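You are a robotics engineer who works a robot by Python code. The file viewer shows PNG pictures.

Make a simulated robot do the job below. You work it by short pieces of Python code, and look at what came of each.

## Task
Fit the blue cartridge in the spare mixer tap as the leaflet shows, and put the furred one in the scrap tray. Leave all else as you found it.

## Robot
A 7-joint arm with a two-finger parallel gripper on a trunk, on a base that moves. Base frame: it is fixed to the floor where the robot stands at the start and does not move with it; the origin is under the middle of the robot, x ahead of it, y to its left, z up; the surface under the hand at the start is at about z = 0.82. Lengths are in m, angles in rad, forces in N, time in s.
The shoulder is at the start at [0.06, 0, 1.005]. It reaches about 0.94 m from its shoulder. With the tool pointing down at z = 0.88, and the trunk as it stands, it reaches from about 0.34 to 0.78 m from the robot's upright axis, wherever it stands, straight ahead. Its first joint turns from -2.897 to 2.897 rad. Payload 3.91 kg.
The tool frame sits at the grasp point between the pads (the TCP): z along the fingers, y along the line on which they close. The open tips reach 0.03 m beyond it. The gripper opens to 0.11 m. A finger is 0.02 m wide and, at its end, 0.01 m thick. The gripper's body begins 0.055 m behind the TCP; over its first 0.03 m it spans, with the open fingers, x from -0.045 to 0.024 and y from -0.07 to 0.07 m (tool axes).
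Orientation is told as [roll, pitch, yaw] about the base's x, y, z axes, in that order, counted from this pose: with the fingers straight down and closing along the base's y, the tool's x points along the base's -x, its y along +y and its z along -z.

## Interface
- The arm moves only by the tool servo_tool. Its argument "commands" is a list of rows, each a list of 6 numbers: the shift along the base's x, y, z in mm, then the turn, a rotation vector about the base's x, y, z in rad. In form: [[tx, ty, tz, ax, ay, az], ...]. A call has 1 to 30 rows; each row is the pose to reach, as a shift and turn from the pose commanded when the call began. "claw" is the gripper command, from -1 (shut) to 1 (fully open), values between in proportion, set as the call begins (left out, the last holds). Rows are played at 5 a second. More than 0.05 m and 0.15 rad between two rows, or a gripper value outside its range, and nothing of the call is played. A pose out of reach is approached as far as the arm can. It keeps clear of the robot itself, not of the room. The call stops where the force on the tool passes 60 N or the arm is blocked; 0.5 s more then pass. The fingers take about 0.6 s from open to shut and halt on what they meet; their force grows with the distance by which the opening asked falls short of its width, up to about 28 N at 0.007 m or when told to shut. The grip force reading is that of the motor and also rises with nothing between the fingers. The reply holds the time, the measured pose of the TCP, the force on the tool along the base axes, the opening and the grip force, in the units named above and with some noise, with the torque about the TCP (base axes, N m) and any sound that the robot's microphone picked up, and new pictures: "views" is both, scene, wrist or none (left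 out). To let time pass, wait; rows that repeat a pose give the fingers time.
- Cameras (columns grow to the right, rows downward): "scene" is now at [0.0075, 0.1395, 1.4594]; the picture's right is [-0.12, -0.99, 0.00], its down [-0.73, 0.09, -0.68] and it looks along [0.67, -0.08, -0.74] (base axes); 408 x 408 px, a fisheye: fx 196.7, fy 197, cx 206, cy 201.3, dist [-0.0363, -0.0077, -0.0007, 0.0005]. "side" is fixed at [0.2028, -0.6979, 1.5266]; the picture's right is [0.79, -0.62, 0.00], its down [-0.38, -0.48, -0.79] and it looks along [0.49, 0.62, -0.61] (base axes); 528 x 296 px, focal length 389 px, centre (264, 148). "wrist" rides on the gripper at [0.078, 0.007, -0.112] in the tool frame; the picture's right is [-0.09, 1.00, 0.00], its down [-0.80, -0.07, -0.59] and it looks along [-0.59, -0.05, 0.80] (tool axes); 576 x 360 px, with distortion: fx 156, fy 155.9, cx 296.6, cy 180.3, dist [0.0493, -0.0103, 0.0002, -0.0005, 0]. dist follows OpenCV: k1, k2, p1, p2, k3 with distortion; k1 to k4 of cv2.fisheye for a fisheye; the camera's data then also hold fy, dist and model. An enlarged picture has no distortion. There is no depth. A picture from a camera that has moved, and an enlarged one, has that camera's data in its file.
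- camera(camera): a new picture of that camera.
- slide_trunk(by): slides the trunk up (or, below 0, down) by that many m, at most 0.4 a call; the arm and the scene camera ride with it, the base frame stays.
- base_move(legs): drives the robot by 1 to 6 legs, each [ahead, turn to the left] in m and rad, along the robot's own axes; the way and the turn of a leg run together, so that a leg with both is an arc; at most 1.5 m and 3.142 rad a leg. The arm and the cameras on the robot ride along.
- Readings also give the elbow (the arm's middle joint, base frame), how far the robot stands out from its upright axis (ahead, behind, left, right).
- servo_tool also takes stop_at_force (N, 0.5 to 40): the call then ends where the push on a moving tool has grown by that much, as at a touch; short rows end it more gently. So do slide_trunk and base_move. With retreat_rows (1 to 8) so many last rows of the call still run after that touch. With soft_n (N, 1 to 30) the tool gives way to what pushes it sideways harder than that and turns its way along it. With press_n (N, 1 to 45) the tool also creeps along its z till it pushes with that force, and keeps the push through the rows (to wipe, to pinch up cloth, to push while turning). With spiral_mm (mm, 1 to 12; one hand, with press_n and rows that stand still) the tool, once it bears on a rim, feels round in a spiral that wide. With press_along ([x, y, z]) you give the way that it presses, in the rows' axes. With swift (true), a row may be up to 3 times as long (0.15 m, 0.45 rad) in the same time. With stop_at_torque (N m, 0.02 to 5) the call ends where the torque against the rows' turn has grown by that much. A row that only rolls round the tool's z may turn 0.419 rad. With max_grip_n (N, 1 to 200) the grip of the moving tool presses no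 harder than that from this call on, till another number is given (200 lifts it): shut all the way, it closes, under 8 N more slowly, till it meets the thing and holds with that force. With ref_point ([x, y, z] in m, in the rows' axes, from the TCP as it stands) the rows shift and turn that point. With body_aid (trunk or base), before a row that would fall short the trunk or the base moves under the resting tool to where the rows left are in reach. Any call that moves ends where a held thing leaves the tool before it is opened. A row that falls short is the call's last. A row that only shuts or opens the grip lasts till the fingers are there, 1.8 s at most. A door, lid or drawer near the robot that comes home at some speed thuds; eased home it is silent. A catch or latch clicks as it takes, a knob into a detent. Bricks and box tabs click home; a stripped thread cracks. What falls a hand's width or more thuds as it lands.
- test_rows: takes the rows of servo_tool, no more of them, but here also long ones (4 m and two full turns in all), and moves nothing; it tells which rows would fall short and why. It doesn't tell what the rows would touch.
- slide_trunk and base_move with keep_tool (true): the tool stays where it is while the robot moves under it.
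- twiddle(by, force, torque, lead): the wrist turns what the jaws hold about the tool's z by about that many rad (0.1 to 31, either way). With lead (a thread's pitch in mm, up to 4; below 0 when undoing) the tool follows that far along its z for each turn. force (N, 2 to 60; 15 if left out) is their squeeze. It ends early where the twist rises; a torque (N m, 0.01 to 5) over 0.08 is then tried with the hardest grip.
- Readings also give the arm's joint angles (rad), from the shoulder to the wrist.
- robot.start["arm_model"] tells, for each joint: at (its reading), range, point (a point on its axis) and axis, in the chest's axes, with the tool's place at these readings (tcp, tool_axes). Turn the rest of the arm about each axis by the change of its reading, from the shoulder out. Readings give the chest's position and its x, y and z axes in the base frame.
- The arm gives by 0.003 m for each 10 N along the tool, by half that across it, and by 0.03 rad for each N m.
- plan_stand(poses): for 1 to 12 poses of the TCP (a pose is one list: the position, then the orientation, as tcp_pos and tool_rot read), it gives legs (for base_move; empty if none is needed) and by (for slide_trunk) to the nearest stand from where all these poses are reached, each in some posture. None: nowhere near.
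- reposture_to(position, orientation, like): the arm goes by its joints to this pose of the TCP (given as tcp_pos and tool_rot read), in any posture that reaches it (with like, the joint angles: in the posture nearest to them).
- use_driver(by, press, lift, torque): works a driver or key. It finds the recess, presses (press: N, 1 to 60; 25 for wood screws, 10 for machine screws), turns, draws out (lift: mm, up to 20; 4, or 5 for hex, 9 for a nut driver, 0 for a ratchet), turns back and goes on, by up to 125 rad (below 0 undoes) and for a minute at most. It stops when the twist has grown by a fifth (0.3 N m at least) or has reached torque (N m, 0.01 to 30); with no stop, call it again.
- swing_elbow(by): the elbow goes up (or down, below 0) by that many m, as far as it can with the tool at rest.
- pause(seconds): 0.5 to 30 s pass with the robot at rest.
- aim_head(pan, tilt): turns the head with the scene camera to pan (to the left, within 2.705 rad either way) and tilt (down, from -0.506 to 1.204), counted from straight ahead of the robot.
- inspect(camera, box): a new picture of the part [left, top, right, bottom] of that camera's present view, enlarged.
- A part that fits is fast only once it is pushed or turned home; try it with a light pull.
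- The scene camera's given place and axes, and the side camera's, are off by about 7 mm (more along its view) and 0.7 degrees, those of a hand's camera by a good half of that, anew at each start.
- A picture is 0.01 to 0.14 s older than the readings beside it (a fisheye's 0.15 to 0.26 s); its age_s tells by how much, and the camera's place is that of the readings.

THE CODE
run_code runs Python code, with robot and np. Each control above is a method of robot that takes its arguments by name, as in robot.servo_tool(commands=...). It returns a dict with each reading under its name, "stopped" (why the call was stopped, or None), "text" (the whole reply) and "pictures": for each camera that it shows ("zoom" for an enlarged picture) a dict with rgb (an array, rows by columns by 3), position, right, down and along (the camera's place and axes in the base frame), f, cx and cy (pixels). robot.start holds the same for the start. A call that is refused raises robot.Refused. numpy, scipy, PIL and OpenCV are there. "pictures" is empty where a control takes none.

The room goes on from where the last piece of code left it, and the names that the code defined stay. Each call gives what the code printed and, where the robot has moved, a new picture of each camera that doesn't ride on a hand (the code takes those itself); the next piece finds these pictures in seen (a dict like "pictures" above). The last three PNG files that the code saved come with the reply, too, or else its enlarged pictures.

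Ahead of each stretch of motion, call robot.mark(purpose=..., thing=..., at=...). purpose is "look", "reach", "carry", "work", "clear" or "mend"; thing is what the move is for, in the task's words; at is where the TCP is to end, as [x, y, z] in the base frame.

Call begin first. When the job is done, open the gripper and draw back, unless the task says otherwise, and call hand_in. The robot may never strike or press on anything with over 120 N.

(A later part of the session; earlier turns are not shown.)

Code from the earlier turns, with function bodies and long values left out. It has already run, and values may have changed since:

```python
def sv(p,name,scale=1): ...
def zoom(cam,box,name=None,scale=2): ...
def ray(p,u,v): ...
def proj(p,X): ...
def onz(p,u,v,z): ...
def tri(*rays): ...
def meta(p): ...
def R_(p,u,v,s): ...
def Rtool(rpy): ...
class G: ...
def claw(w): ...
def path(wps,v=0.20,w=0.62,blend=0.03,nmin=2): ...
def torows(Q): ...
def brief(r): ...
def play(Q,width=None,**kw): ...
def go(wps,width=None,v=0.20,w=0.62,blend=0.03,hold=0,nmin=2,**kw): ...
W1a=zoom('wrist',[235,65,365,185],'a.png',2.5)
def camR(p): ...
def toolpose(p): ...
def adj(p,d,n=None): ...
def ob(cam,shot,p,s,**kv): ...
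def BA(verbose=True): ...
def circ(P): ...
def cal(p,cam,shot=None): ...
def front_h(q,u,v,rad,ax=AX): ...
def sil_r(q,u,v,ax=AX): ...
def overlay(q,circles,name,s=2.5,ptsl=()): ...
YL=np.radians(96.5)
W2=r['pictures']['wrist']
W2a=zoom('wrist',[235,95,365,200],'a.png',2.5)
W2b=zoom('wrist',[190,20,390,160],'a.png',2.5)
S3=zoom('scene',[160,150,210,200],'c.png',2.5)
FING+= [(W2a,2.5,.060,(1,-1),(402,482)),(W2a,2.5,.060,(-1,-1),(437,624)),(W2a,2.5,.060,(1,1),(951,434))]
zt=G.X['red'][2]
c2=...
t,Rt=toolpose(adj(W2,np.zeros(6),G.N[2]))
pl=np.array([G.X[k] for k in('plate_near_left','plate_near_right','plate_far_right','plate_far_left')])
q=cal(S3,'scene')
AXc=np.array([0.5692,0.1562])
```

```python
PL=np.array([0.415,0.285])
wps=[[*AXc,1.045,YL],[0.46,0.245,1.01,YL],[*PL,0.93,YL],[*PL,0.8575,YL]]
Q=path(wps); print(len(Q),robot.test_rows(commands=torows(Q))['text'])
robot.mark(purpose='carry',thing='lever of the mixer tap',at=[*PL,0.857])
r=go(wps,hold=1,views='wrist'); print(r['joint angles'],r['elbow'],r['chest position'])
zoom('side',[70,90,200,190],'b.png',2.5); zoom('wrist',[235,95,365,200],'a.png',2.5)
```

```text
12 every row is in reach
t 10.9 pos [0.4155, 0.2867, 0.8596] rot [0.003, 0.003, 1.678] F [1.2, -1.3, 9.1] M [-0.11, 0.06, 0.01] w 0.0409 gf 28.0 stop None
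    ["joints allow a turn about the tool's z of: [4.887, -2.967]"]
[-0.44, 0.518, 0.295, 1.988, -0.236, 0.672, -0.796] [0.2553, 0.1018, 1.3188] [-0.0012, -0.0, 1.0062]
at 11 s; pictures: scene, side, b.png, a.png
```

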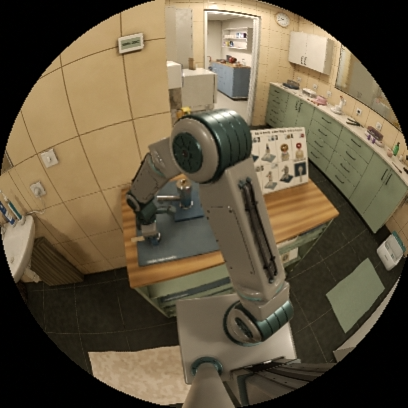

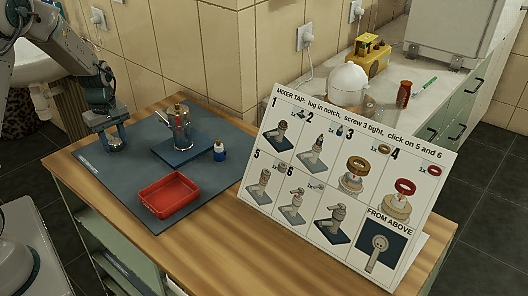

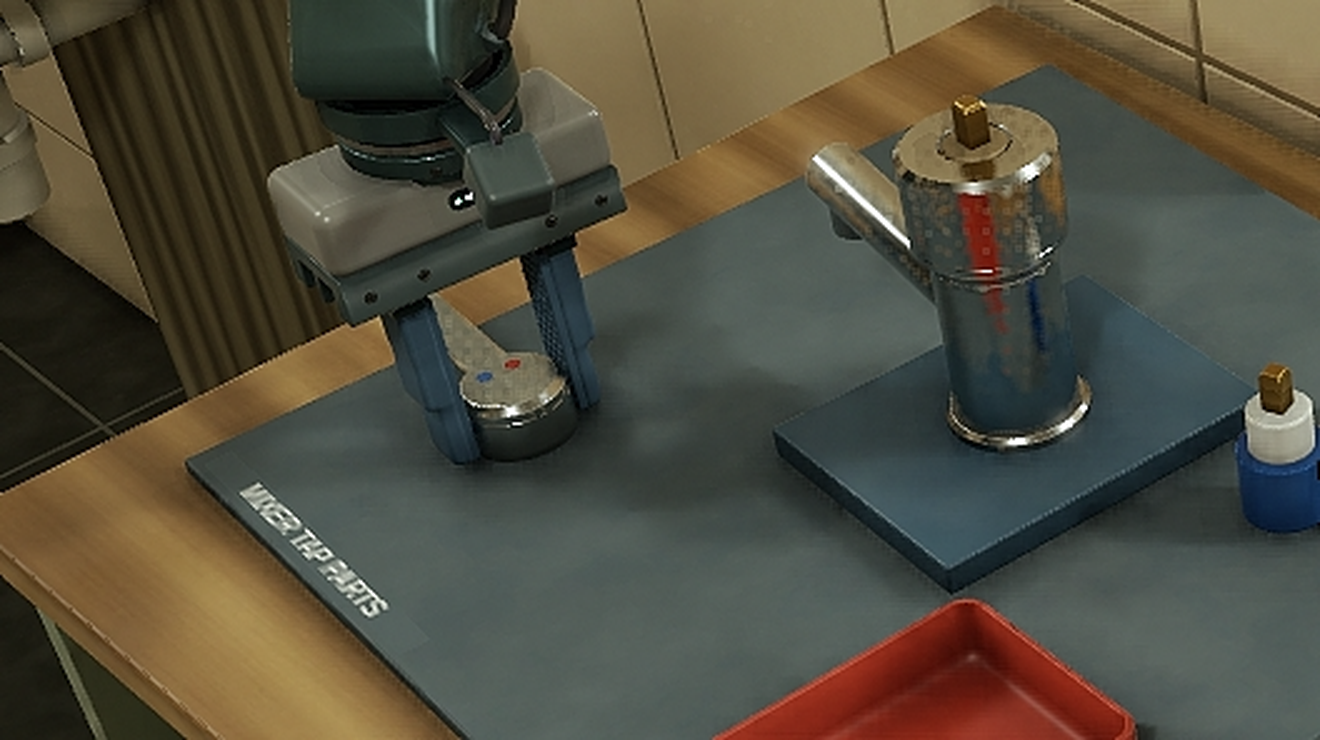

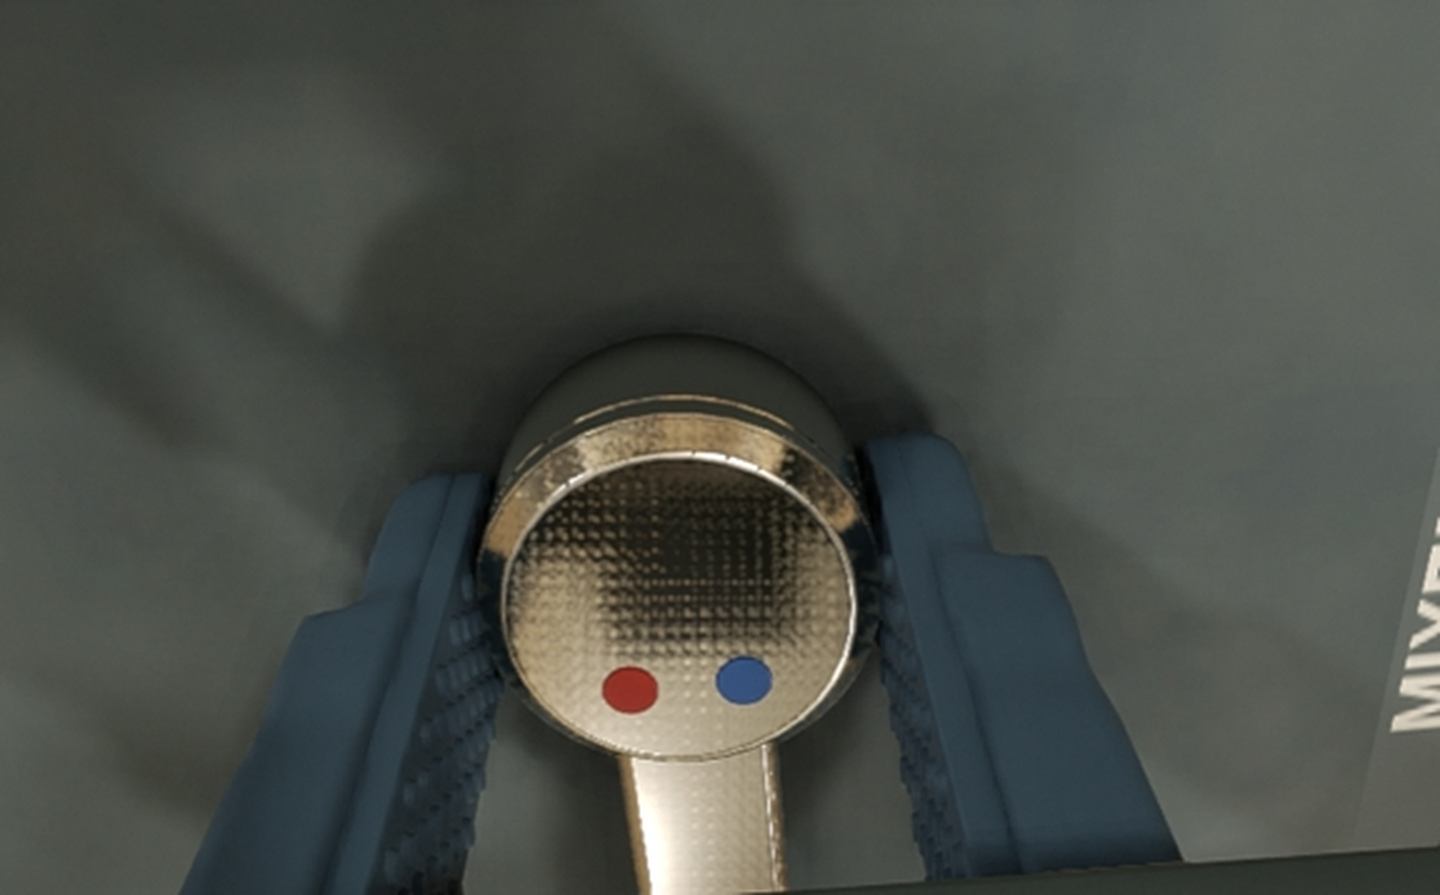

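```python
WL=zoom('wrist',[235,95,365,200])
AXc=np.array([0.5696,0.1565])
robot.mark(purpose='clear',thing='lever of the mixer tap',at=[*PL,0.86])
r=play([[*PL,0.8595,YL],[*PL,0.860,YL]],width=0.080)
robot.mark(purpose='reach',thing='chrome cap of the mixer tap',at=[*AXc,0.965])
r=go([[*PL,0.93,YL],[0.47,0.235,1.03,YL],[*AXc,1.05,YL],[*AXc,0.965,YL]],views='wrist')
W3=r['pictures']['wrist']
zoom('side',[70,70,220,190],'b.png',2.5); W3a=zoom('wrist',[215,95,385,220],'a.png',2.5)
print(toolpose(W3)[0])
```

```text
t 11.6 pos [0.4159, 0.2844, 0.8586] rot [0.001, -0.002, 1.679] F [0.6, -0.3, -0.3] M [0.01, 0.01, 0.02] w 0.0803 gf 0.1 stop None
    ["joints allow a turn about the tool's z of: [4.887, -2.967]"]
t 14.5 pos [0.5713, 0.1553, 0.9643] rot [0.001, -0.002, 1.68] F [0.0, 0.5, -0.4] M [0.04, 0.01, 0.02] w 0.0803 gf 0.0 stop None
    ["joints allow a turn about the tool's z of: [5.236, -2.443]"]
[0.5706 0.1565 0.9641]
at 15 s; pictures: scene, side, b.png, a.png
```

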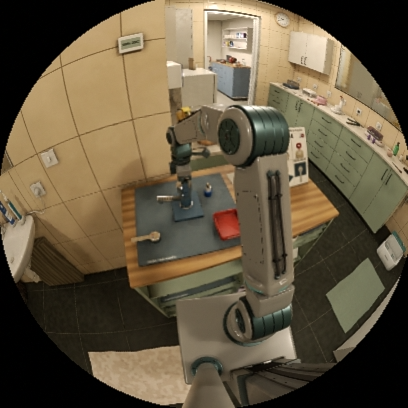

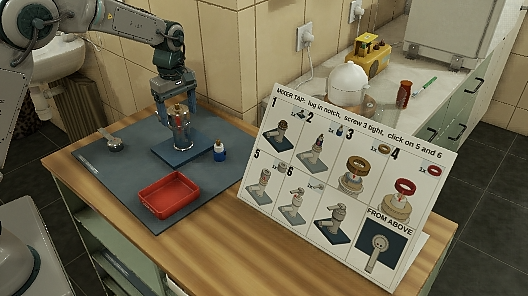

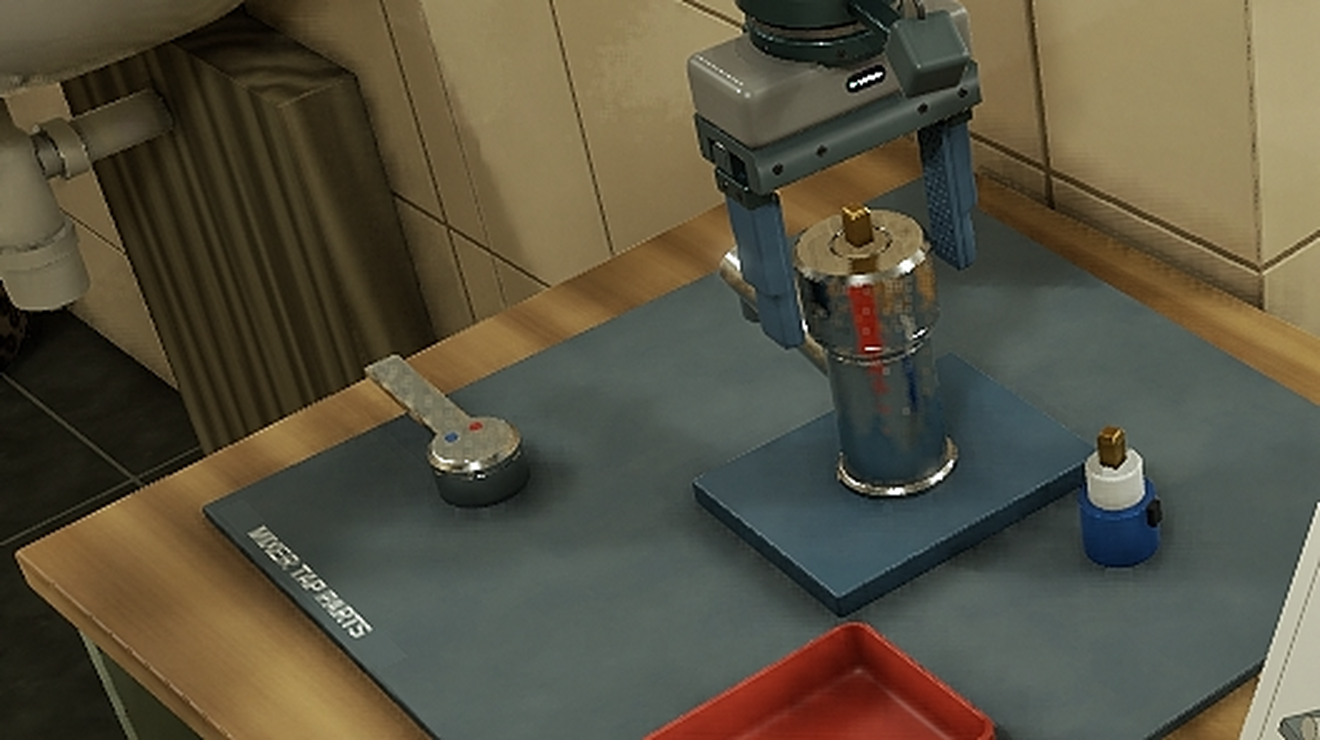

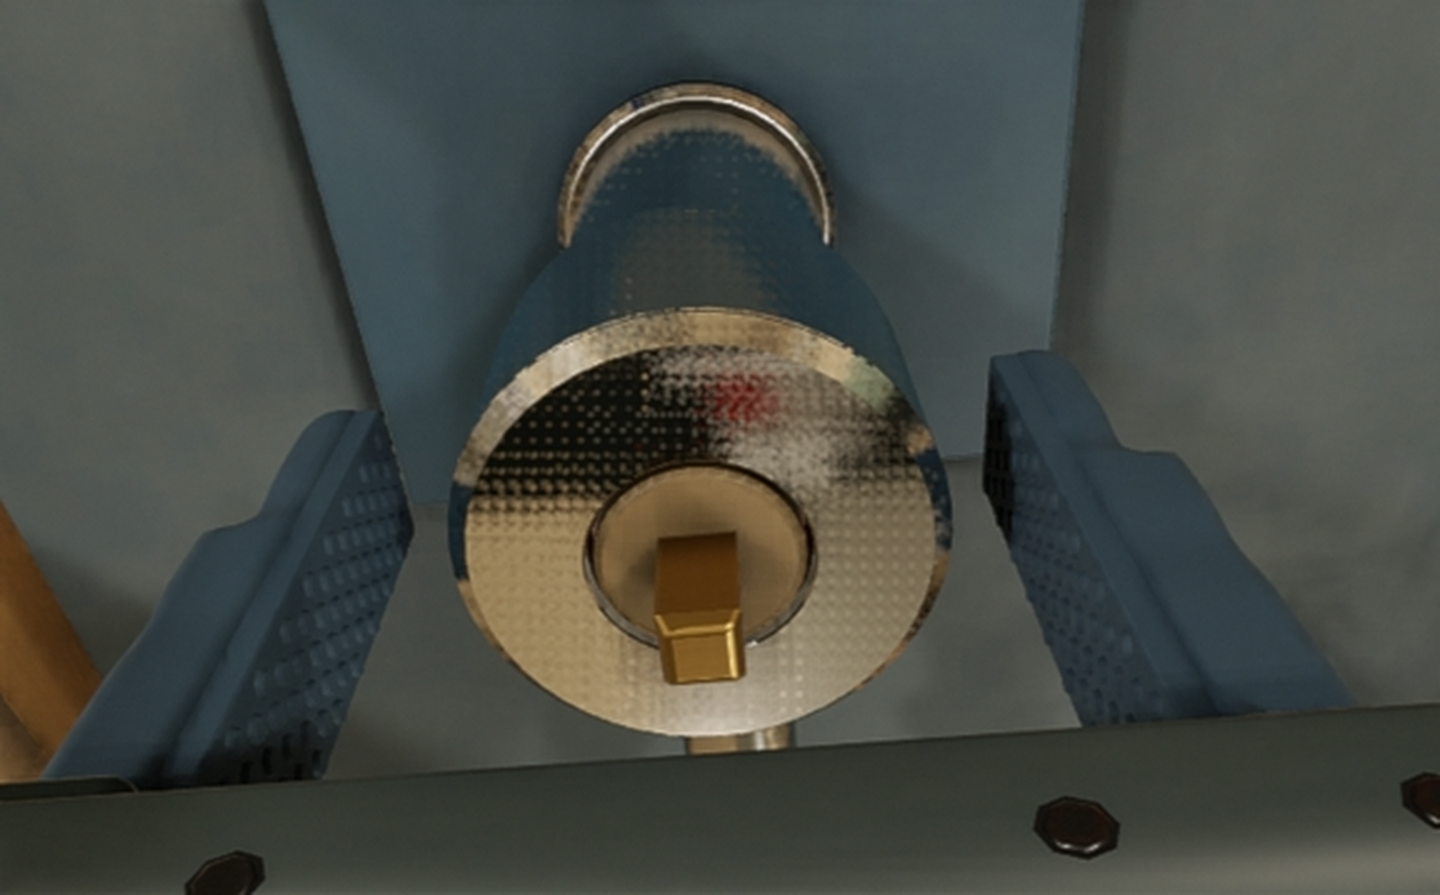

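```python
def intool(p):
    """calibrated wrist camera expressed in a frame with base-like axes at the commanded pose"""
    t,Rt=toolpose(p); q=adj(p,G.D['wrist']); Rc=Rtool([0,0,G.yaw]); M=Rc@Rt.T
    q['position']=G.pos+M@(q['position']-t)
    for k in('right','down','along'): q[k]=M@q[k]
    return q
q=intool(W3a)
for z in(.961,.963,.965):
    print(z,circ([onz(q,u/2.5,v/2.5,z) for u,v in[(700,343),(465,535),(938,530),(540,392),(860,390),(700,737),(540,685),(860,688)]]))
zs=0.980
print([onz(q,u/2.5,v/2.5,zs) for u,v in[(665,627),(733,623),(738,678),(671,682)]])
```

```text
0.961 (array([0.5678, 0.1583]), np.float64(0.028261487784152394), np.float64(0.00014707149371818128))
0.963 (array([0.5678, 0.1569]), np.float64(0.027760092114369174), np.float64(0.00014446225351605674))
0.965 (array([0.5678, 0.1556]), np.float64(0.027258696444590117), np.float64(0.00014185301331392602))
[array([0.5718, 0.1535, 0.98  ]), array([0.5647, 0.1528, 0.98  ]), array([0.5639, 0.1602, 0.98  ]), array([0.5711, 0.1609, 0.98  ])]
at 15 s; pictures: none, as the robot has not moved
```

```python
AXc=np.array([0.5686,0.1567])
r=play([[*AXc,0.965,YL]]*3,width=0.0)
robot.mark(purpose='work',thing='chrome cap of the mixer tap',at=[*AXc,0.981])
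r=go([[*AXc,0.981,YL]],v=0.025,stop_at_force=35,views='wrist')
zoom('side',[130,60,240,160],'b.png',2.5); WC=zoom('wrist',[215,95,385,220],'a.png',2.5)
```

```text
t 15.3 pos [0.5685, 0.1559, 0.964] rot [0.001, -0.002, 1.68] F [-0.9, -0.4, -0.3] M [-0.02, 0.04, -0.03] w 0.0583 gf 27.9 stop None
    ['mean force: [-0.08, -0.74, 0.32]', "joints allow a turn about the tool's z of: [5.236, -2.443]"]
t 17.0 pos [0.5705, 0.1566, 0.9794] rot [0.001, -0.002, 1.68] F [-0.7, 0.4, -1.0] M [-0.01, 0.01, -0.01] w 0.0583 gf 28.6 stop None
    ["joints allow a turn about the tool's z of: [5.236, -2.443]", 'heard: pop']
at 17 s; pictures: scene, side, b.png, a.png
```

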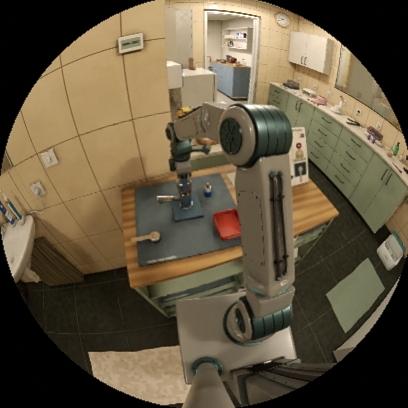

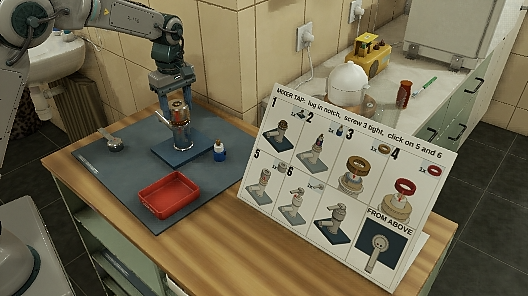

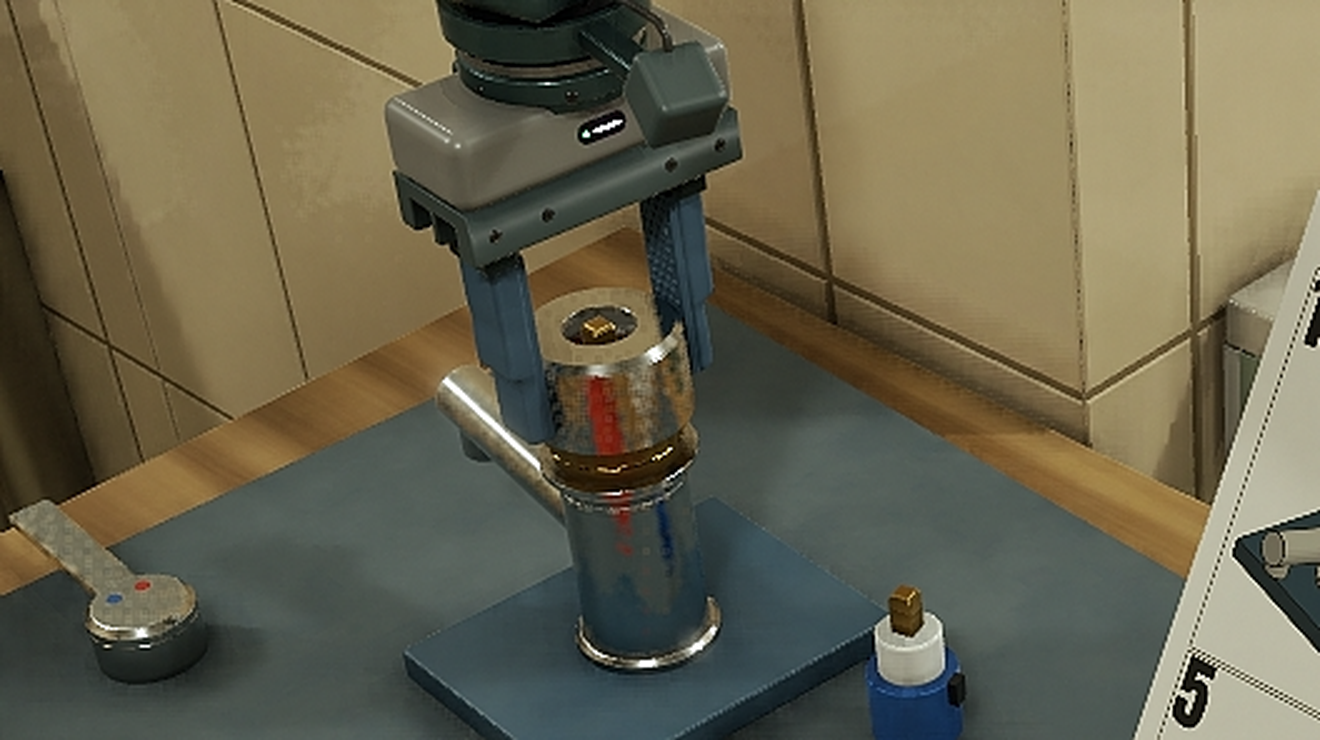

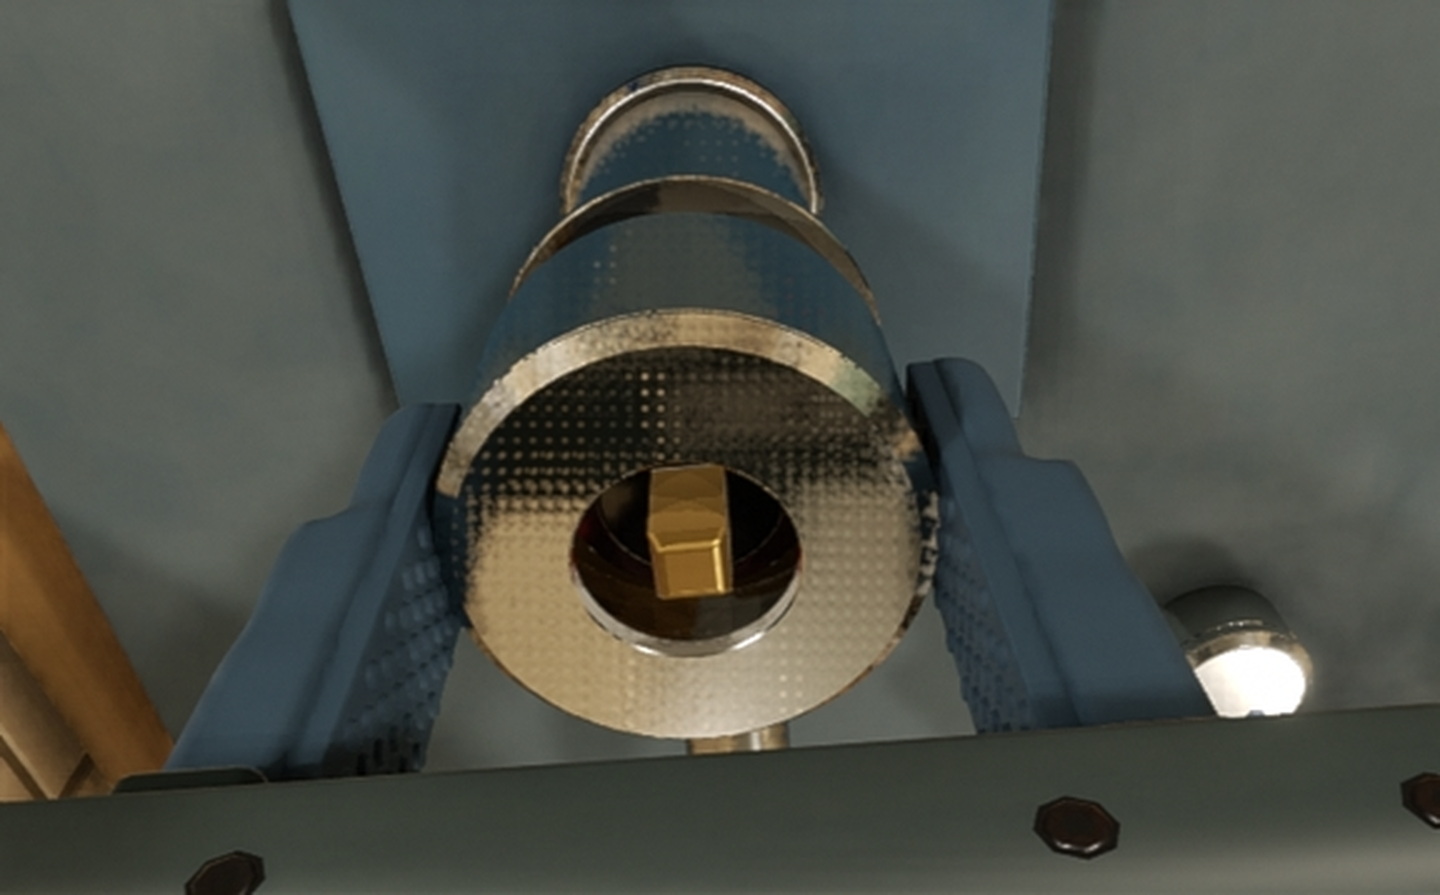

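```python
PC=np.array([0.423,0.215])
wps=[[*AXc,1.065,YL],[0.47,0.195,1.03,YL],[*PC,0.94,YL],[*PC,0.866,YL]]
robot.mark(purpose='carry',thing='chrome cap of the mixer tap',at=[*PC,0.866])
r=go(wps,hold=1,views='wrist')
D4=zoom('side',[145,85,215,135],'b.png',2.5); S4=zoom('scene',[165,165,205,205],'a.png',2.5); zoom('side',[70,90,200,190],'c.png',2)
```

```text
t 19.7 pos [0.422, 0.2143, 0.8651] rot [0.001, -0.002, 1.68] F [-0.1, 0.1, -0.2] M [-0.02, 0.02, -0.01] w 0.0583 gf 28.5 stop None
    ["joints allow a turn about the tool's z of: [5.236, -2.793]"]
at 20 s; pictures: scene, side, b.png, a.png, c.png
```

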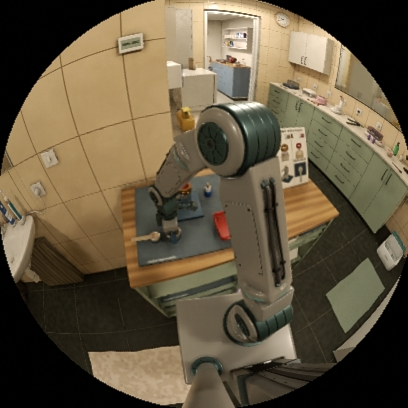

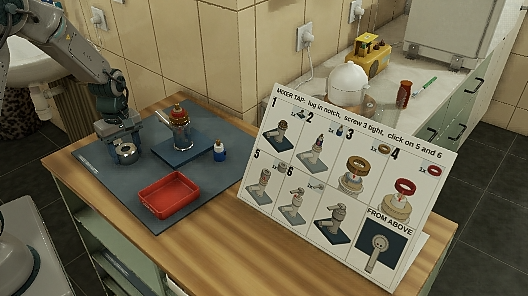

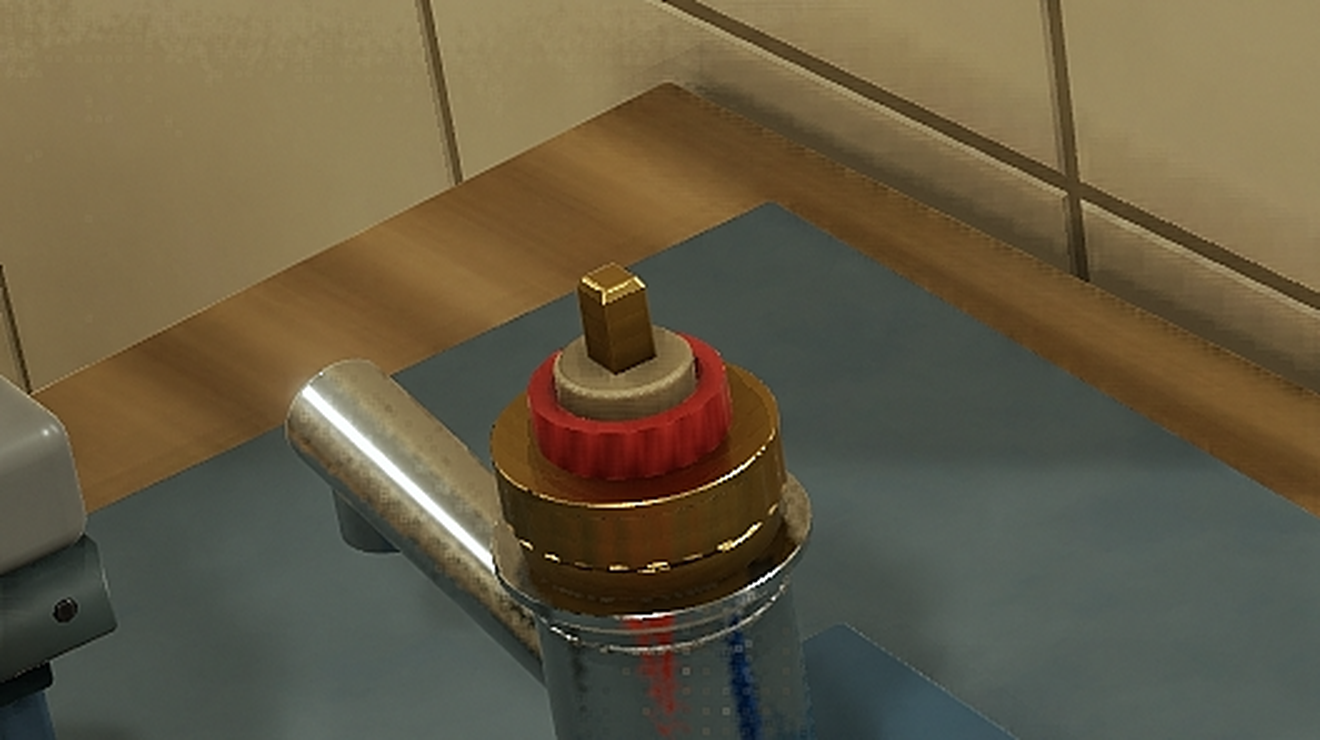

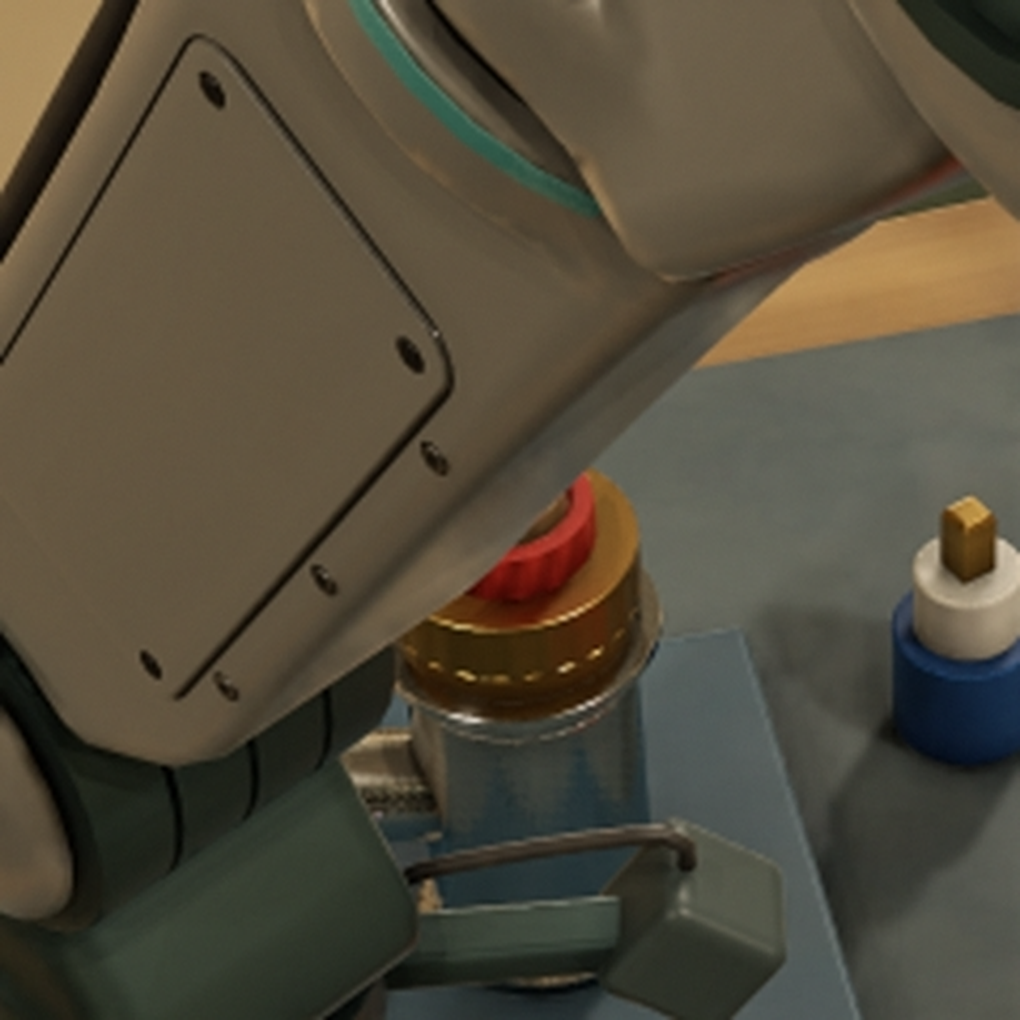

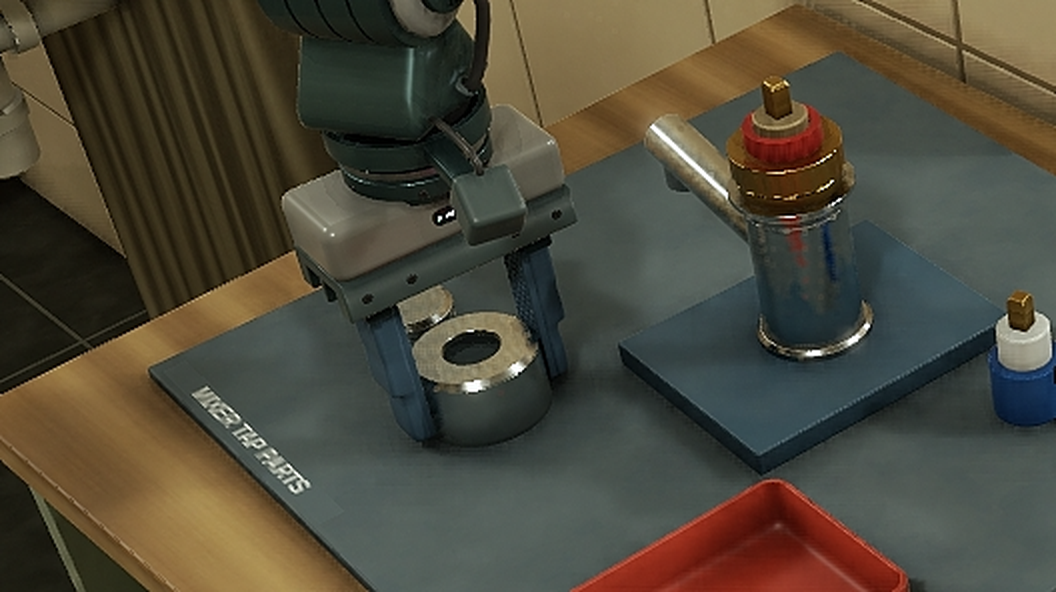

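```python
AX=np.array([0.5698,0.1568])
q=cal(D4,'side'); f=lambda u,v:(u/2.5,v/2.5)
for n,a,b in [('white',(554,375),(697,365)),('ring',(527,398),(729,375)),('nut',(490,445),(780,420)),('flange',(494,560),(812,520))]:
    print(n,sil_r(q,*f(*a),AX),sil_r(q,*f(*b),AX))
for n,p,rr in [('white top',(628,397),.0125),('ring top',(633,432),.0175),('ring bot',(637,479),.0175),('nut top',(640,507),.0255),('nut bot',(645,571),.0255),('flange',(655,616),.028),('stem top',(612,277),.0005)]:
    try: print(n,front_h(q,*f(*p),rr,AX+np.array([-0.0003,0])))
    except Exception as e: print(n,e)
print(onz(q,*f(612,277),0.98))
```

```text
white -0.012524030890957716 0.013083716299538306
ring -0.01799285988205679 0.018515422458440733
nut -0.02601487098016586 0.026447897754458827
flange -0.029130654725187832 0.02956355316677678
white top 0.9625255632977456
ring top 0.9581388847922138
ring bot 0.948106431082839
nut top 0.9471644330075437
nut bot 0.9333284970993855
flange 0.9249692497655715
code11:6: RuntimeWarning: invalid value encountered in sqrt
  t=(-b-np.sqrt(b*b-4*a*c))/(2*a); return (o+t*d)[2]
stem top nan
[0.5706 0.157  0.98  ]
at 20 s; pictures: none, as the robot has not moved
```

```python
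AXc=np.array([0.5688,0.1567])
robot.mark(purpose='clear',thing='chrome cap of the mixer tap',at=[*PC,0.865])
r=play([[*PC,0.8648,YL],[*PC,0.8648,YL]],width=0.072)
robot.mark(purpose='reach',thing='red ring of the mixer tap',at=[*AXc,0.9805])
r=go([[*PC,0.94,YL],[0.47,0.195,1.03,YL],[*AXc,1.05,YL],[*AXc,0.9805,YL]],views='wrist')
W4=r['pictures']['wrist']
D5=zoom('side',[145,80,215,130],'b.png',2.5); W4a=zoom('wrist',[235,95,365,200],'a.png',2.5)
print(toolpose(W4)[0])
```

```text
t 20.1 pos [0.424, 0.2142, 0.8625] rot [0.001, -0.002, 1.679] F [-0.1, 0.3, -0.5] M [0.0, -0.01, 0.0] w 0.072 gf 0.0 stop None
    ["joints allow a turn about the tool's z of: [5.236, -2.793]"]
t 22.9 pos [0.5694, 0.1556, 0.9811] rot [0.001, -0.002, 1.68] F [-1.3, 0.0, -0.3] M [0.01, -0.02, 0.01] w 0.072 gf 0.0 stop None
    ["joints allow a turn about the tool's z of: [5.236, -2.443]"]
[0.5696 0.1573 0.9795]
at 23 s; pictures: scene, side, b.png, a.png
```

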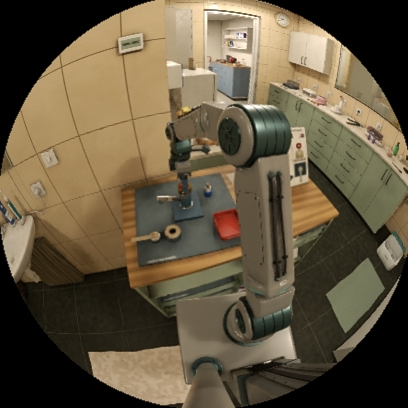

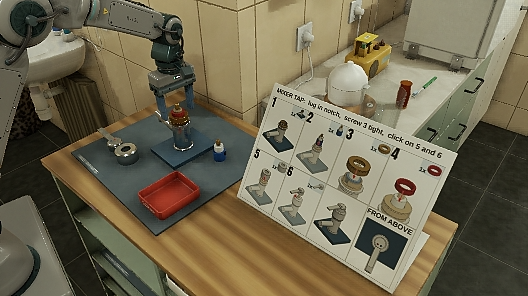

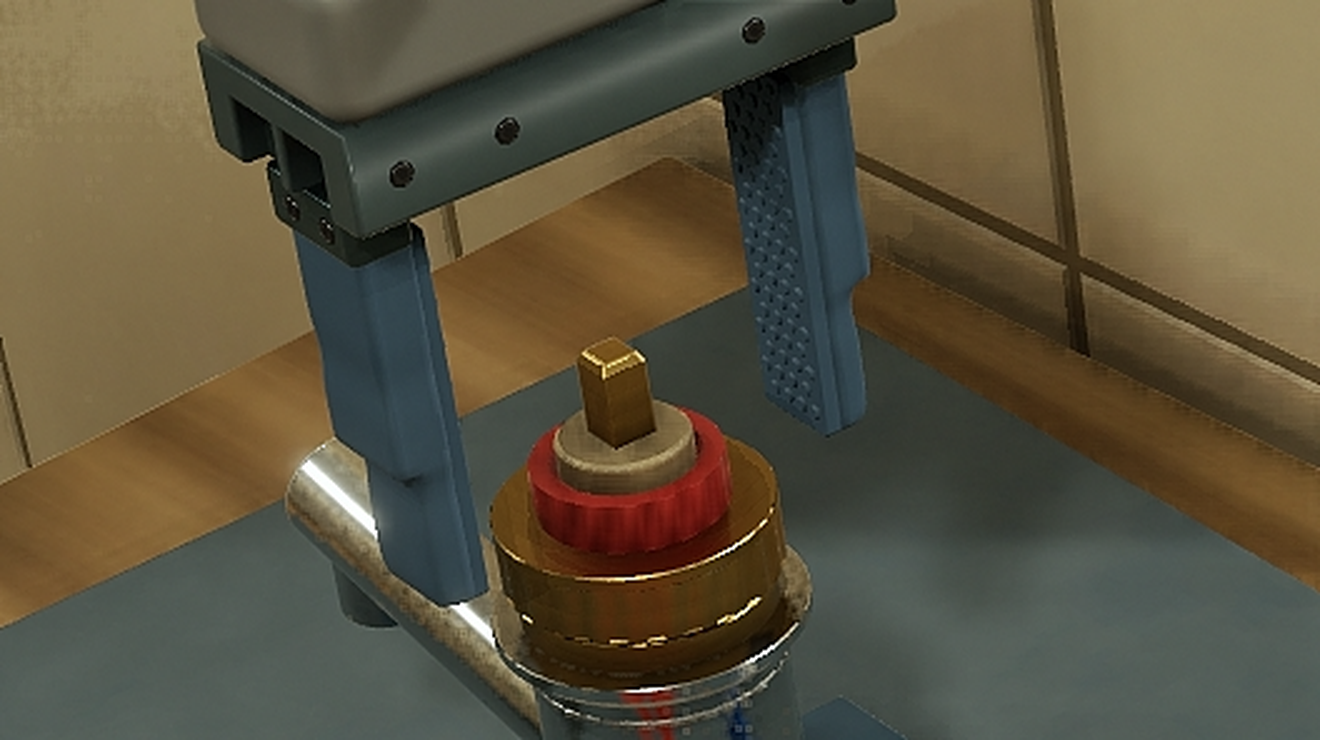

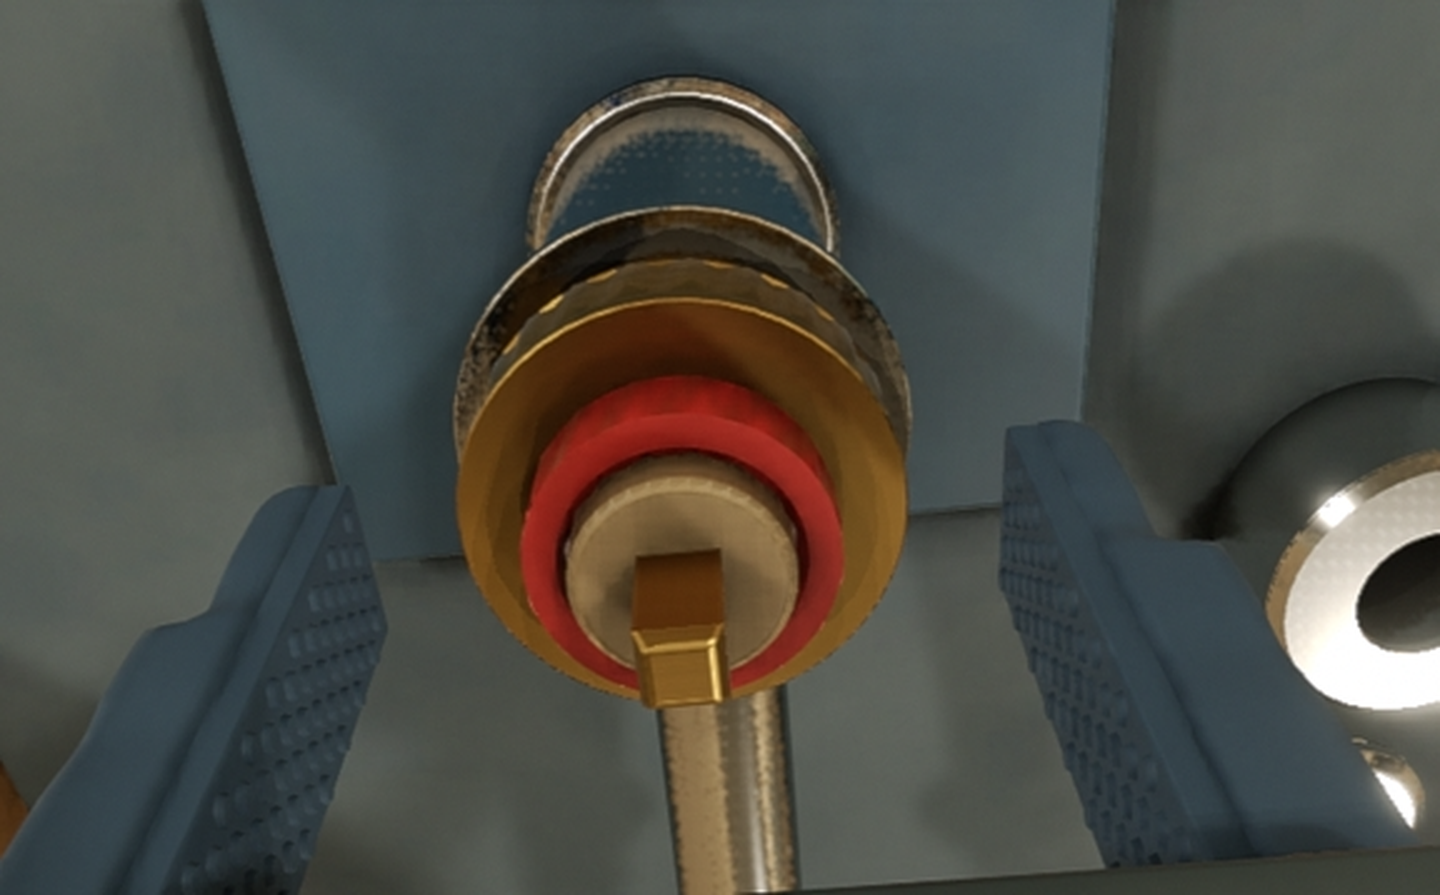

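```python
q=cal(D5,'side'); Rc=Rtool([0,0,YL])
for sy,uv in((1,(487,590)),(-1,(828,436))):
    X=np.r_[AX,0]+Rc@np.array([0.0095,sy*0.0367,0]); o,d=ray(q,*f(*uv)); 
    tt=((X-o)[:2]@d[:2])/(d[:2]@d[:2]); print(sy,o+tt*d,X)
q=intool(W4a)
for z in(.947,.949): print('nut',z,circ([onz(q,*f(u,v),z) for u,v in[(685,298),(457,495),(906,490),(520,350),(840,343),(520,635),(850,628)]]))
for z in(.958,.960): print('ring',z,circ([onz(q,*f(u,v),z) for u,v in[(685,413),(522,548),(844,540),(570,452),(795,448),(570,648),(800,645)]]))
```

```text
1 [0.5335 0.1436 0.9506] [0.5344 0.1432 0.    ]
-1 [0.6078 0.1513 0.95  ] [0.6073 0.1515 0.    ]
nut 0.947 (array([0.5688, 0.1561]), np.float64(0.026273768014632153), np.float64(0.0003748020813558057))
nut 0.949 (array([0.5688, 0.1551]), np.float64(0.025904241142251153), np.float64(0.00036953068515538584))
ring 0.958 (array([0.5686, 0.1561]), np.float64(0.01763839950413747), np.float64(0.00019737352228000685))
ring 0.96 (array([0.5686, 0.155 ]), np.float64(0.017369525981551403), np.float64(0.00019436483012583077))
at 23 s; pictures: none, as the robot has not moved
```

```python
r=play([[*AXc,0.9805,YL]]*3,width=0.0)
if 0.032<r['gripper_width']<0.038:
    robot.mark(purpose='work',thing='red ring of the mixer tap',at=[*AXc,0.99])
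    r=go([[*AXc,0.990,YL]],v=0.025,stop_at_force=25,views='wrist')
zoom('side',[145,80,215,130],'b.png',2.5); WR=zoom('wrist',[235,95,365,200],'a.png',2.5)
```

```text
t 23.9 pos [0.57, 0.1556, 0.981] rot [0.001, -0.002, 1.68] F [-1.0, -0.6, 0.9] M [-0.01, 0.03, -0.02] w 0.0341 gf 28.4 stop None
    ['mean force: [-0.16, 0.02, -0.17]', "joints allow a turn about the tool's z of: [5.236, -2.443]"]
t 25.1 pos [0.5684, 0.1566, 0.9909] rot [0.001, -0.002, 1.68] F [0.5, 0.0, -0.6] M [-0.03, 0.05, -0.03] w 0.0341 gf 28.6 stop None
    ["joints allow a turn about the tool's z of: [5.236, -2.443]"]
at 25 s; pictures: scene, side, b.png, a.png
```

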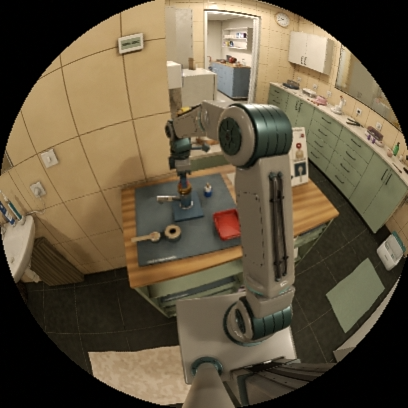

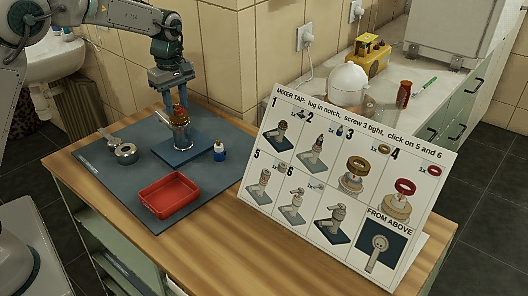

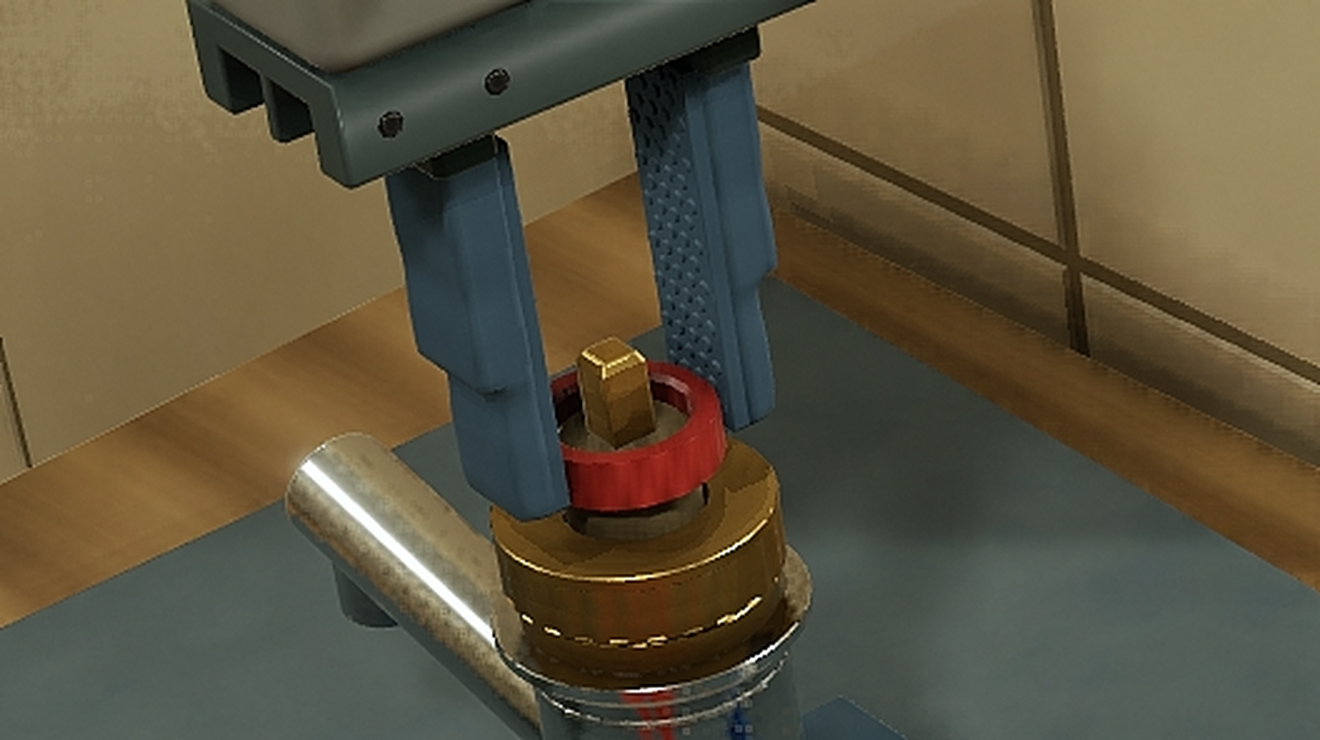

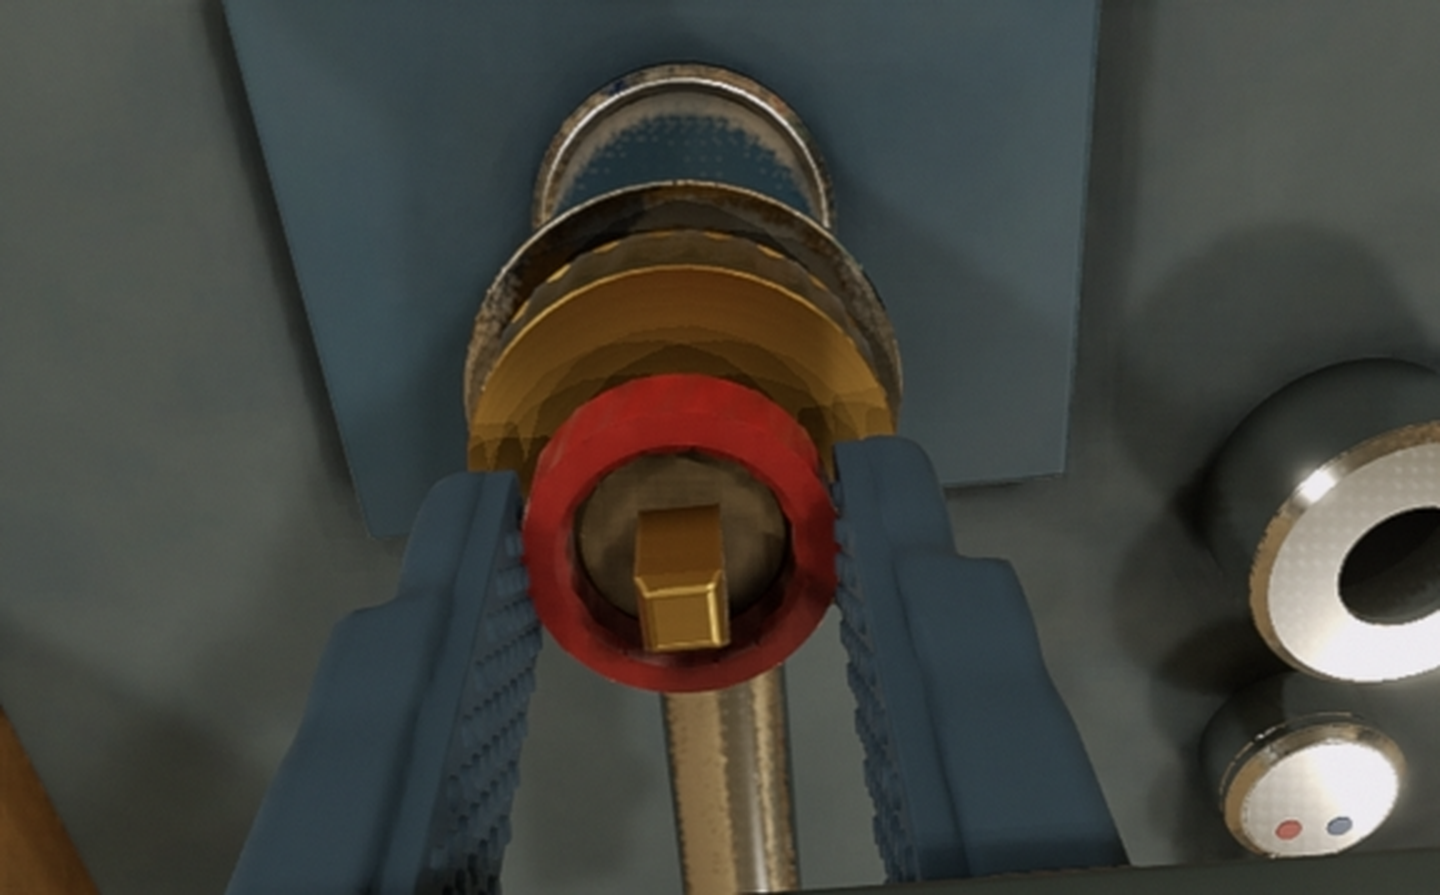

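```python
PR=np.array([0.431,0.153])
wps=[[*AXc,1.055,YL],[0.475,0.154,1.02,YL],[*PR,0.93,YL],[*PR,0.8582,YL]]
robot.mark(purpose='carry',thing='red ring of the mixer tap',at=[*PR,0.858])
r=go(wps,hold=1,views='wrist')
D6=zoom('side',[145,85,215,135],'b.png',2.5); zoom('side',[100,125,180,185],'c.png',2); zoom('wrist',[235,95,365,200],'a.png',2)
```

```text
t 27.7 pos [0.4321, 0.1521, 0.8598] rot [-0.001, 0.0, 1.68] F [3.0, -1.1, 8.3] M [-0.05, 0.01, -0.01] w 0.0341 gf 27.9 stop None
    ["joints allow a turn about the tool's z of: [5.411, -2.793]"]
at 28 s; pictures: scene, side, b.png, c.png, a.png
```

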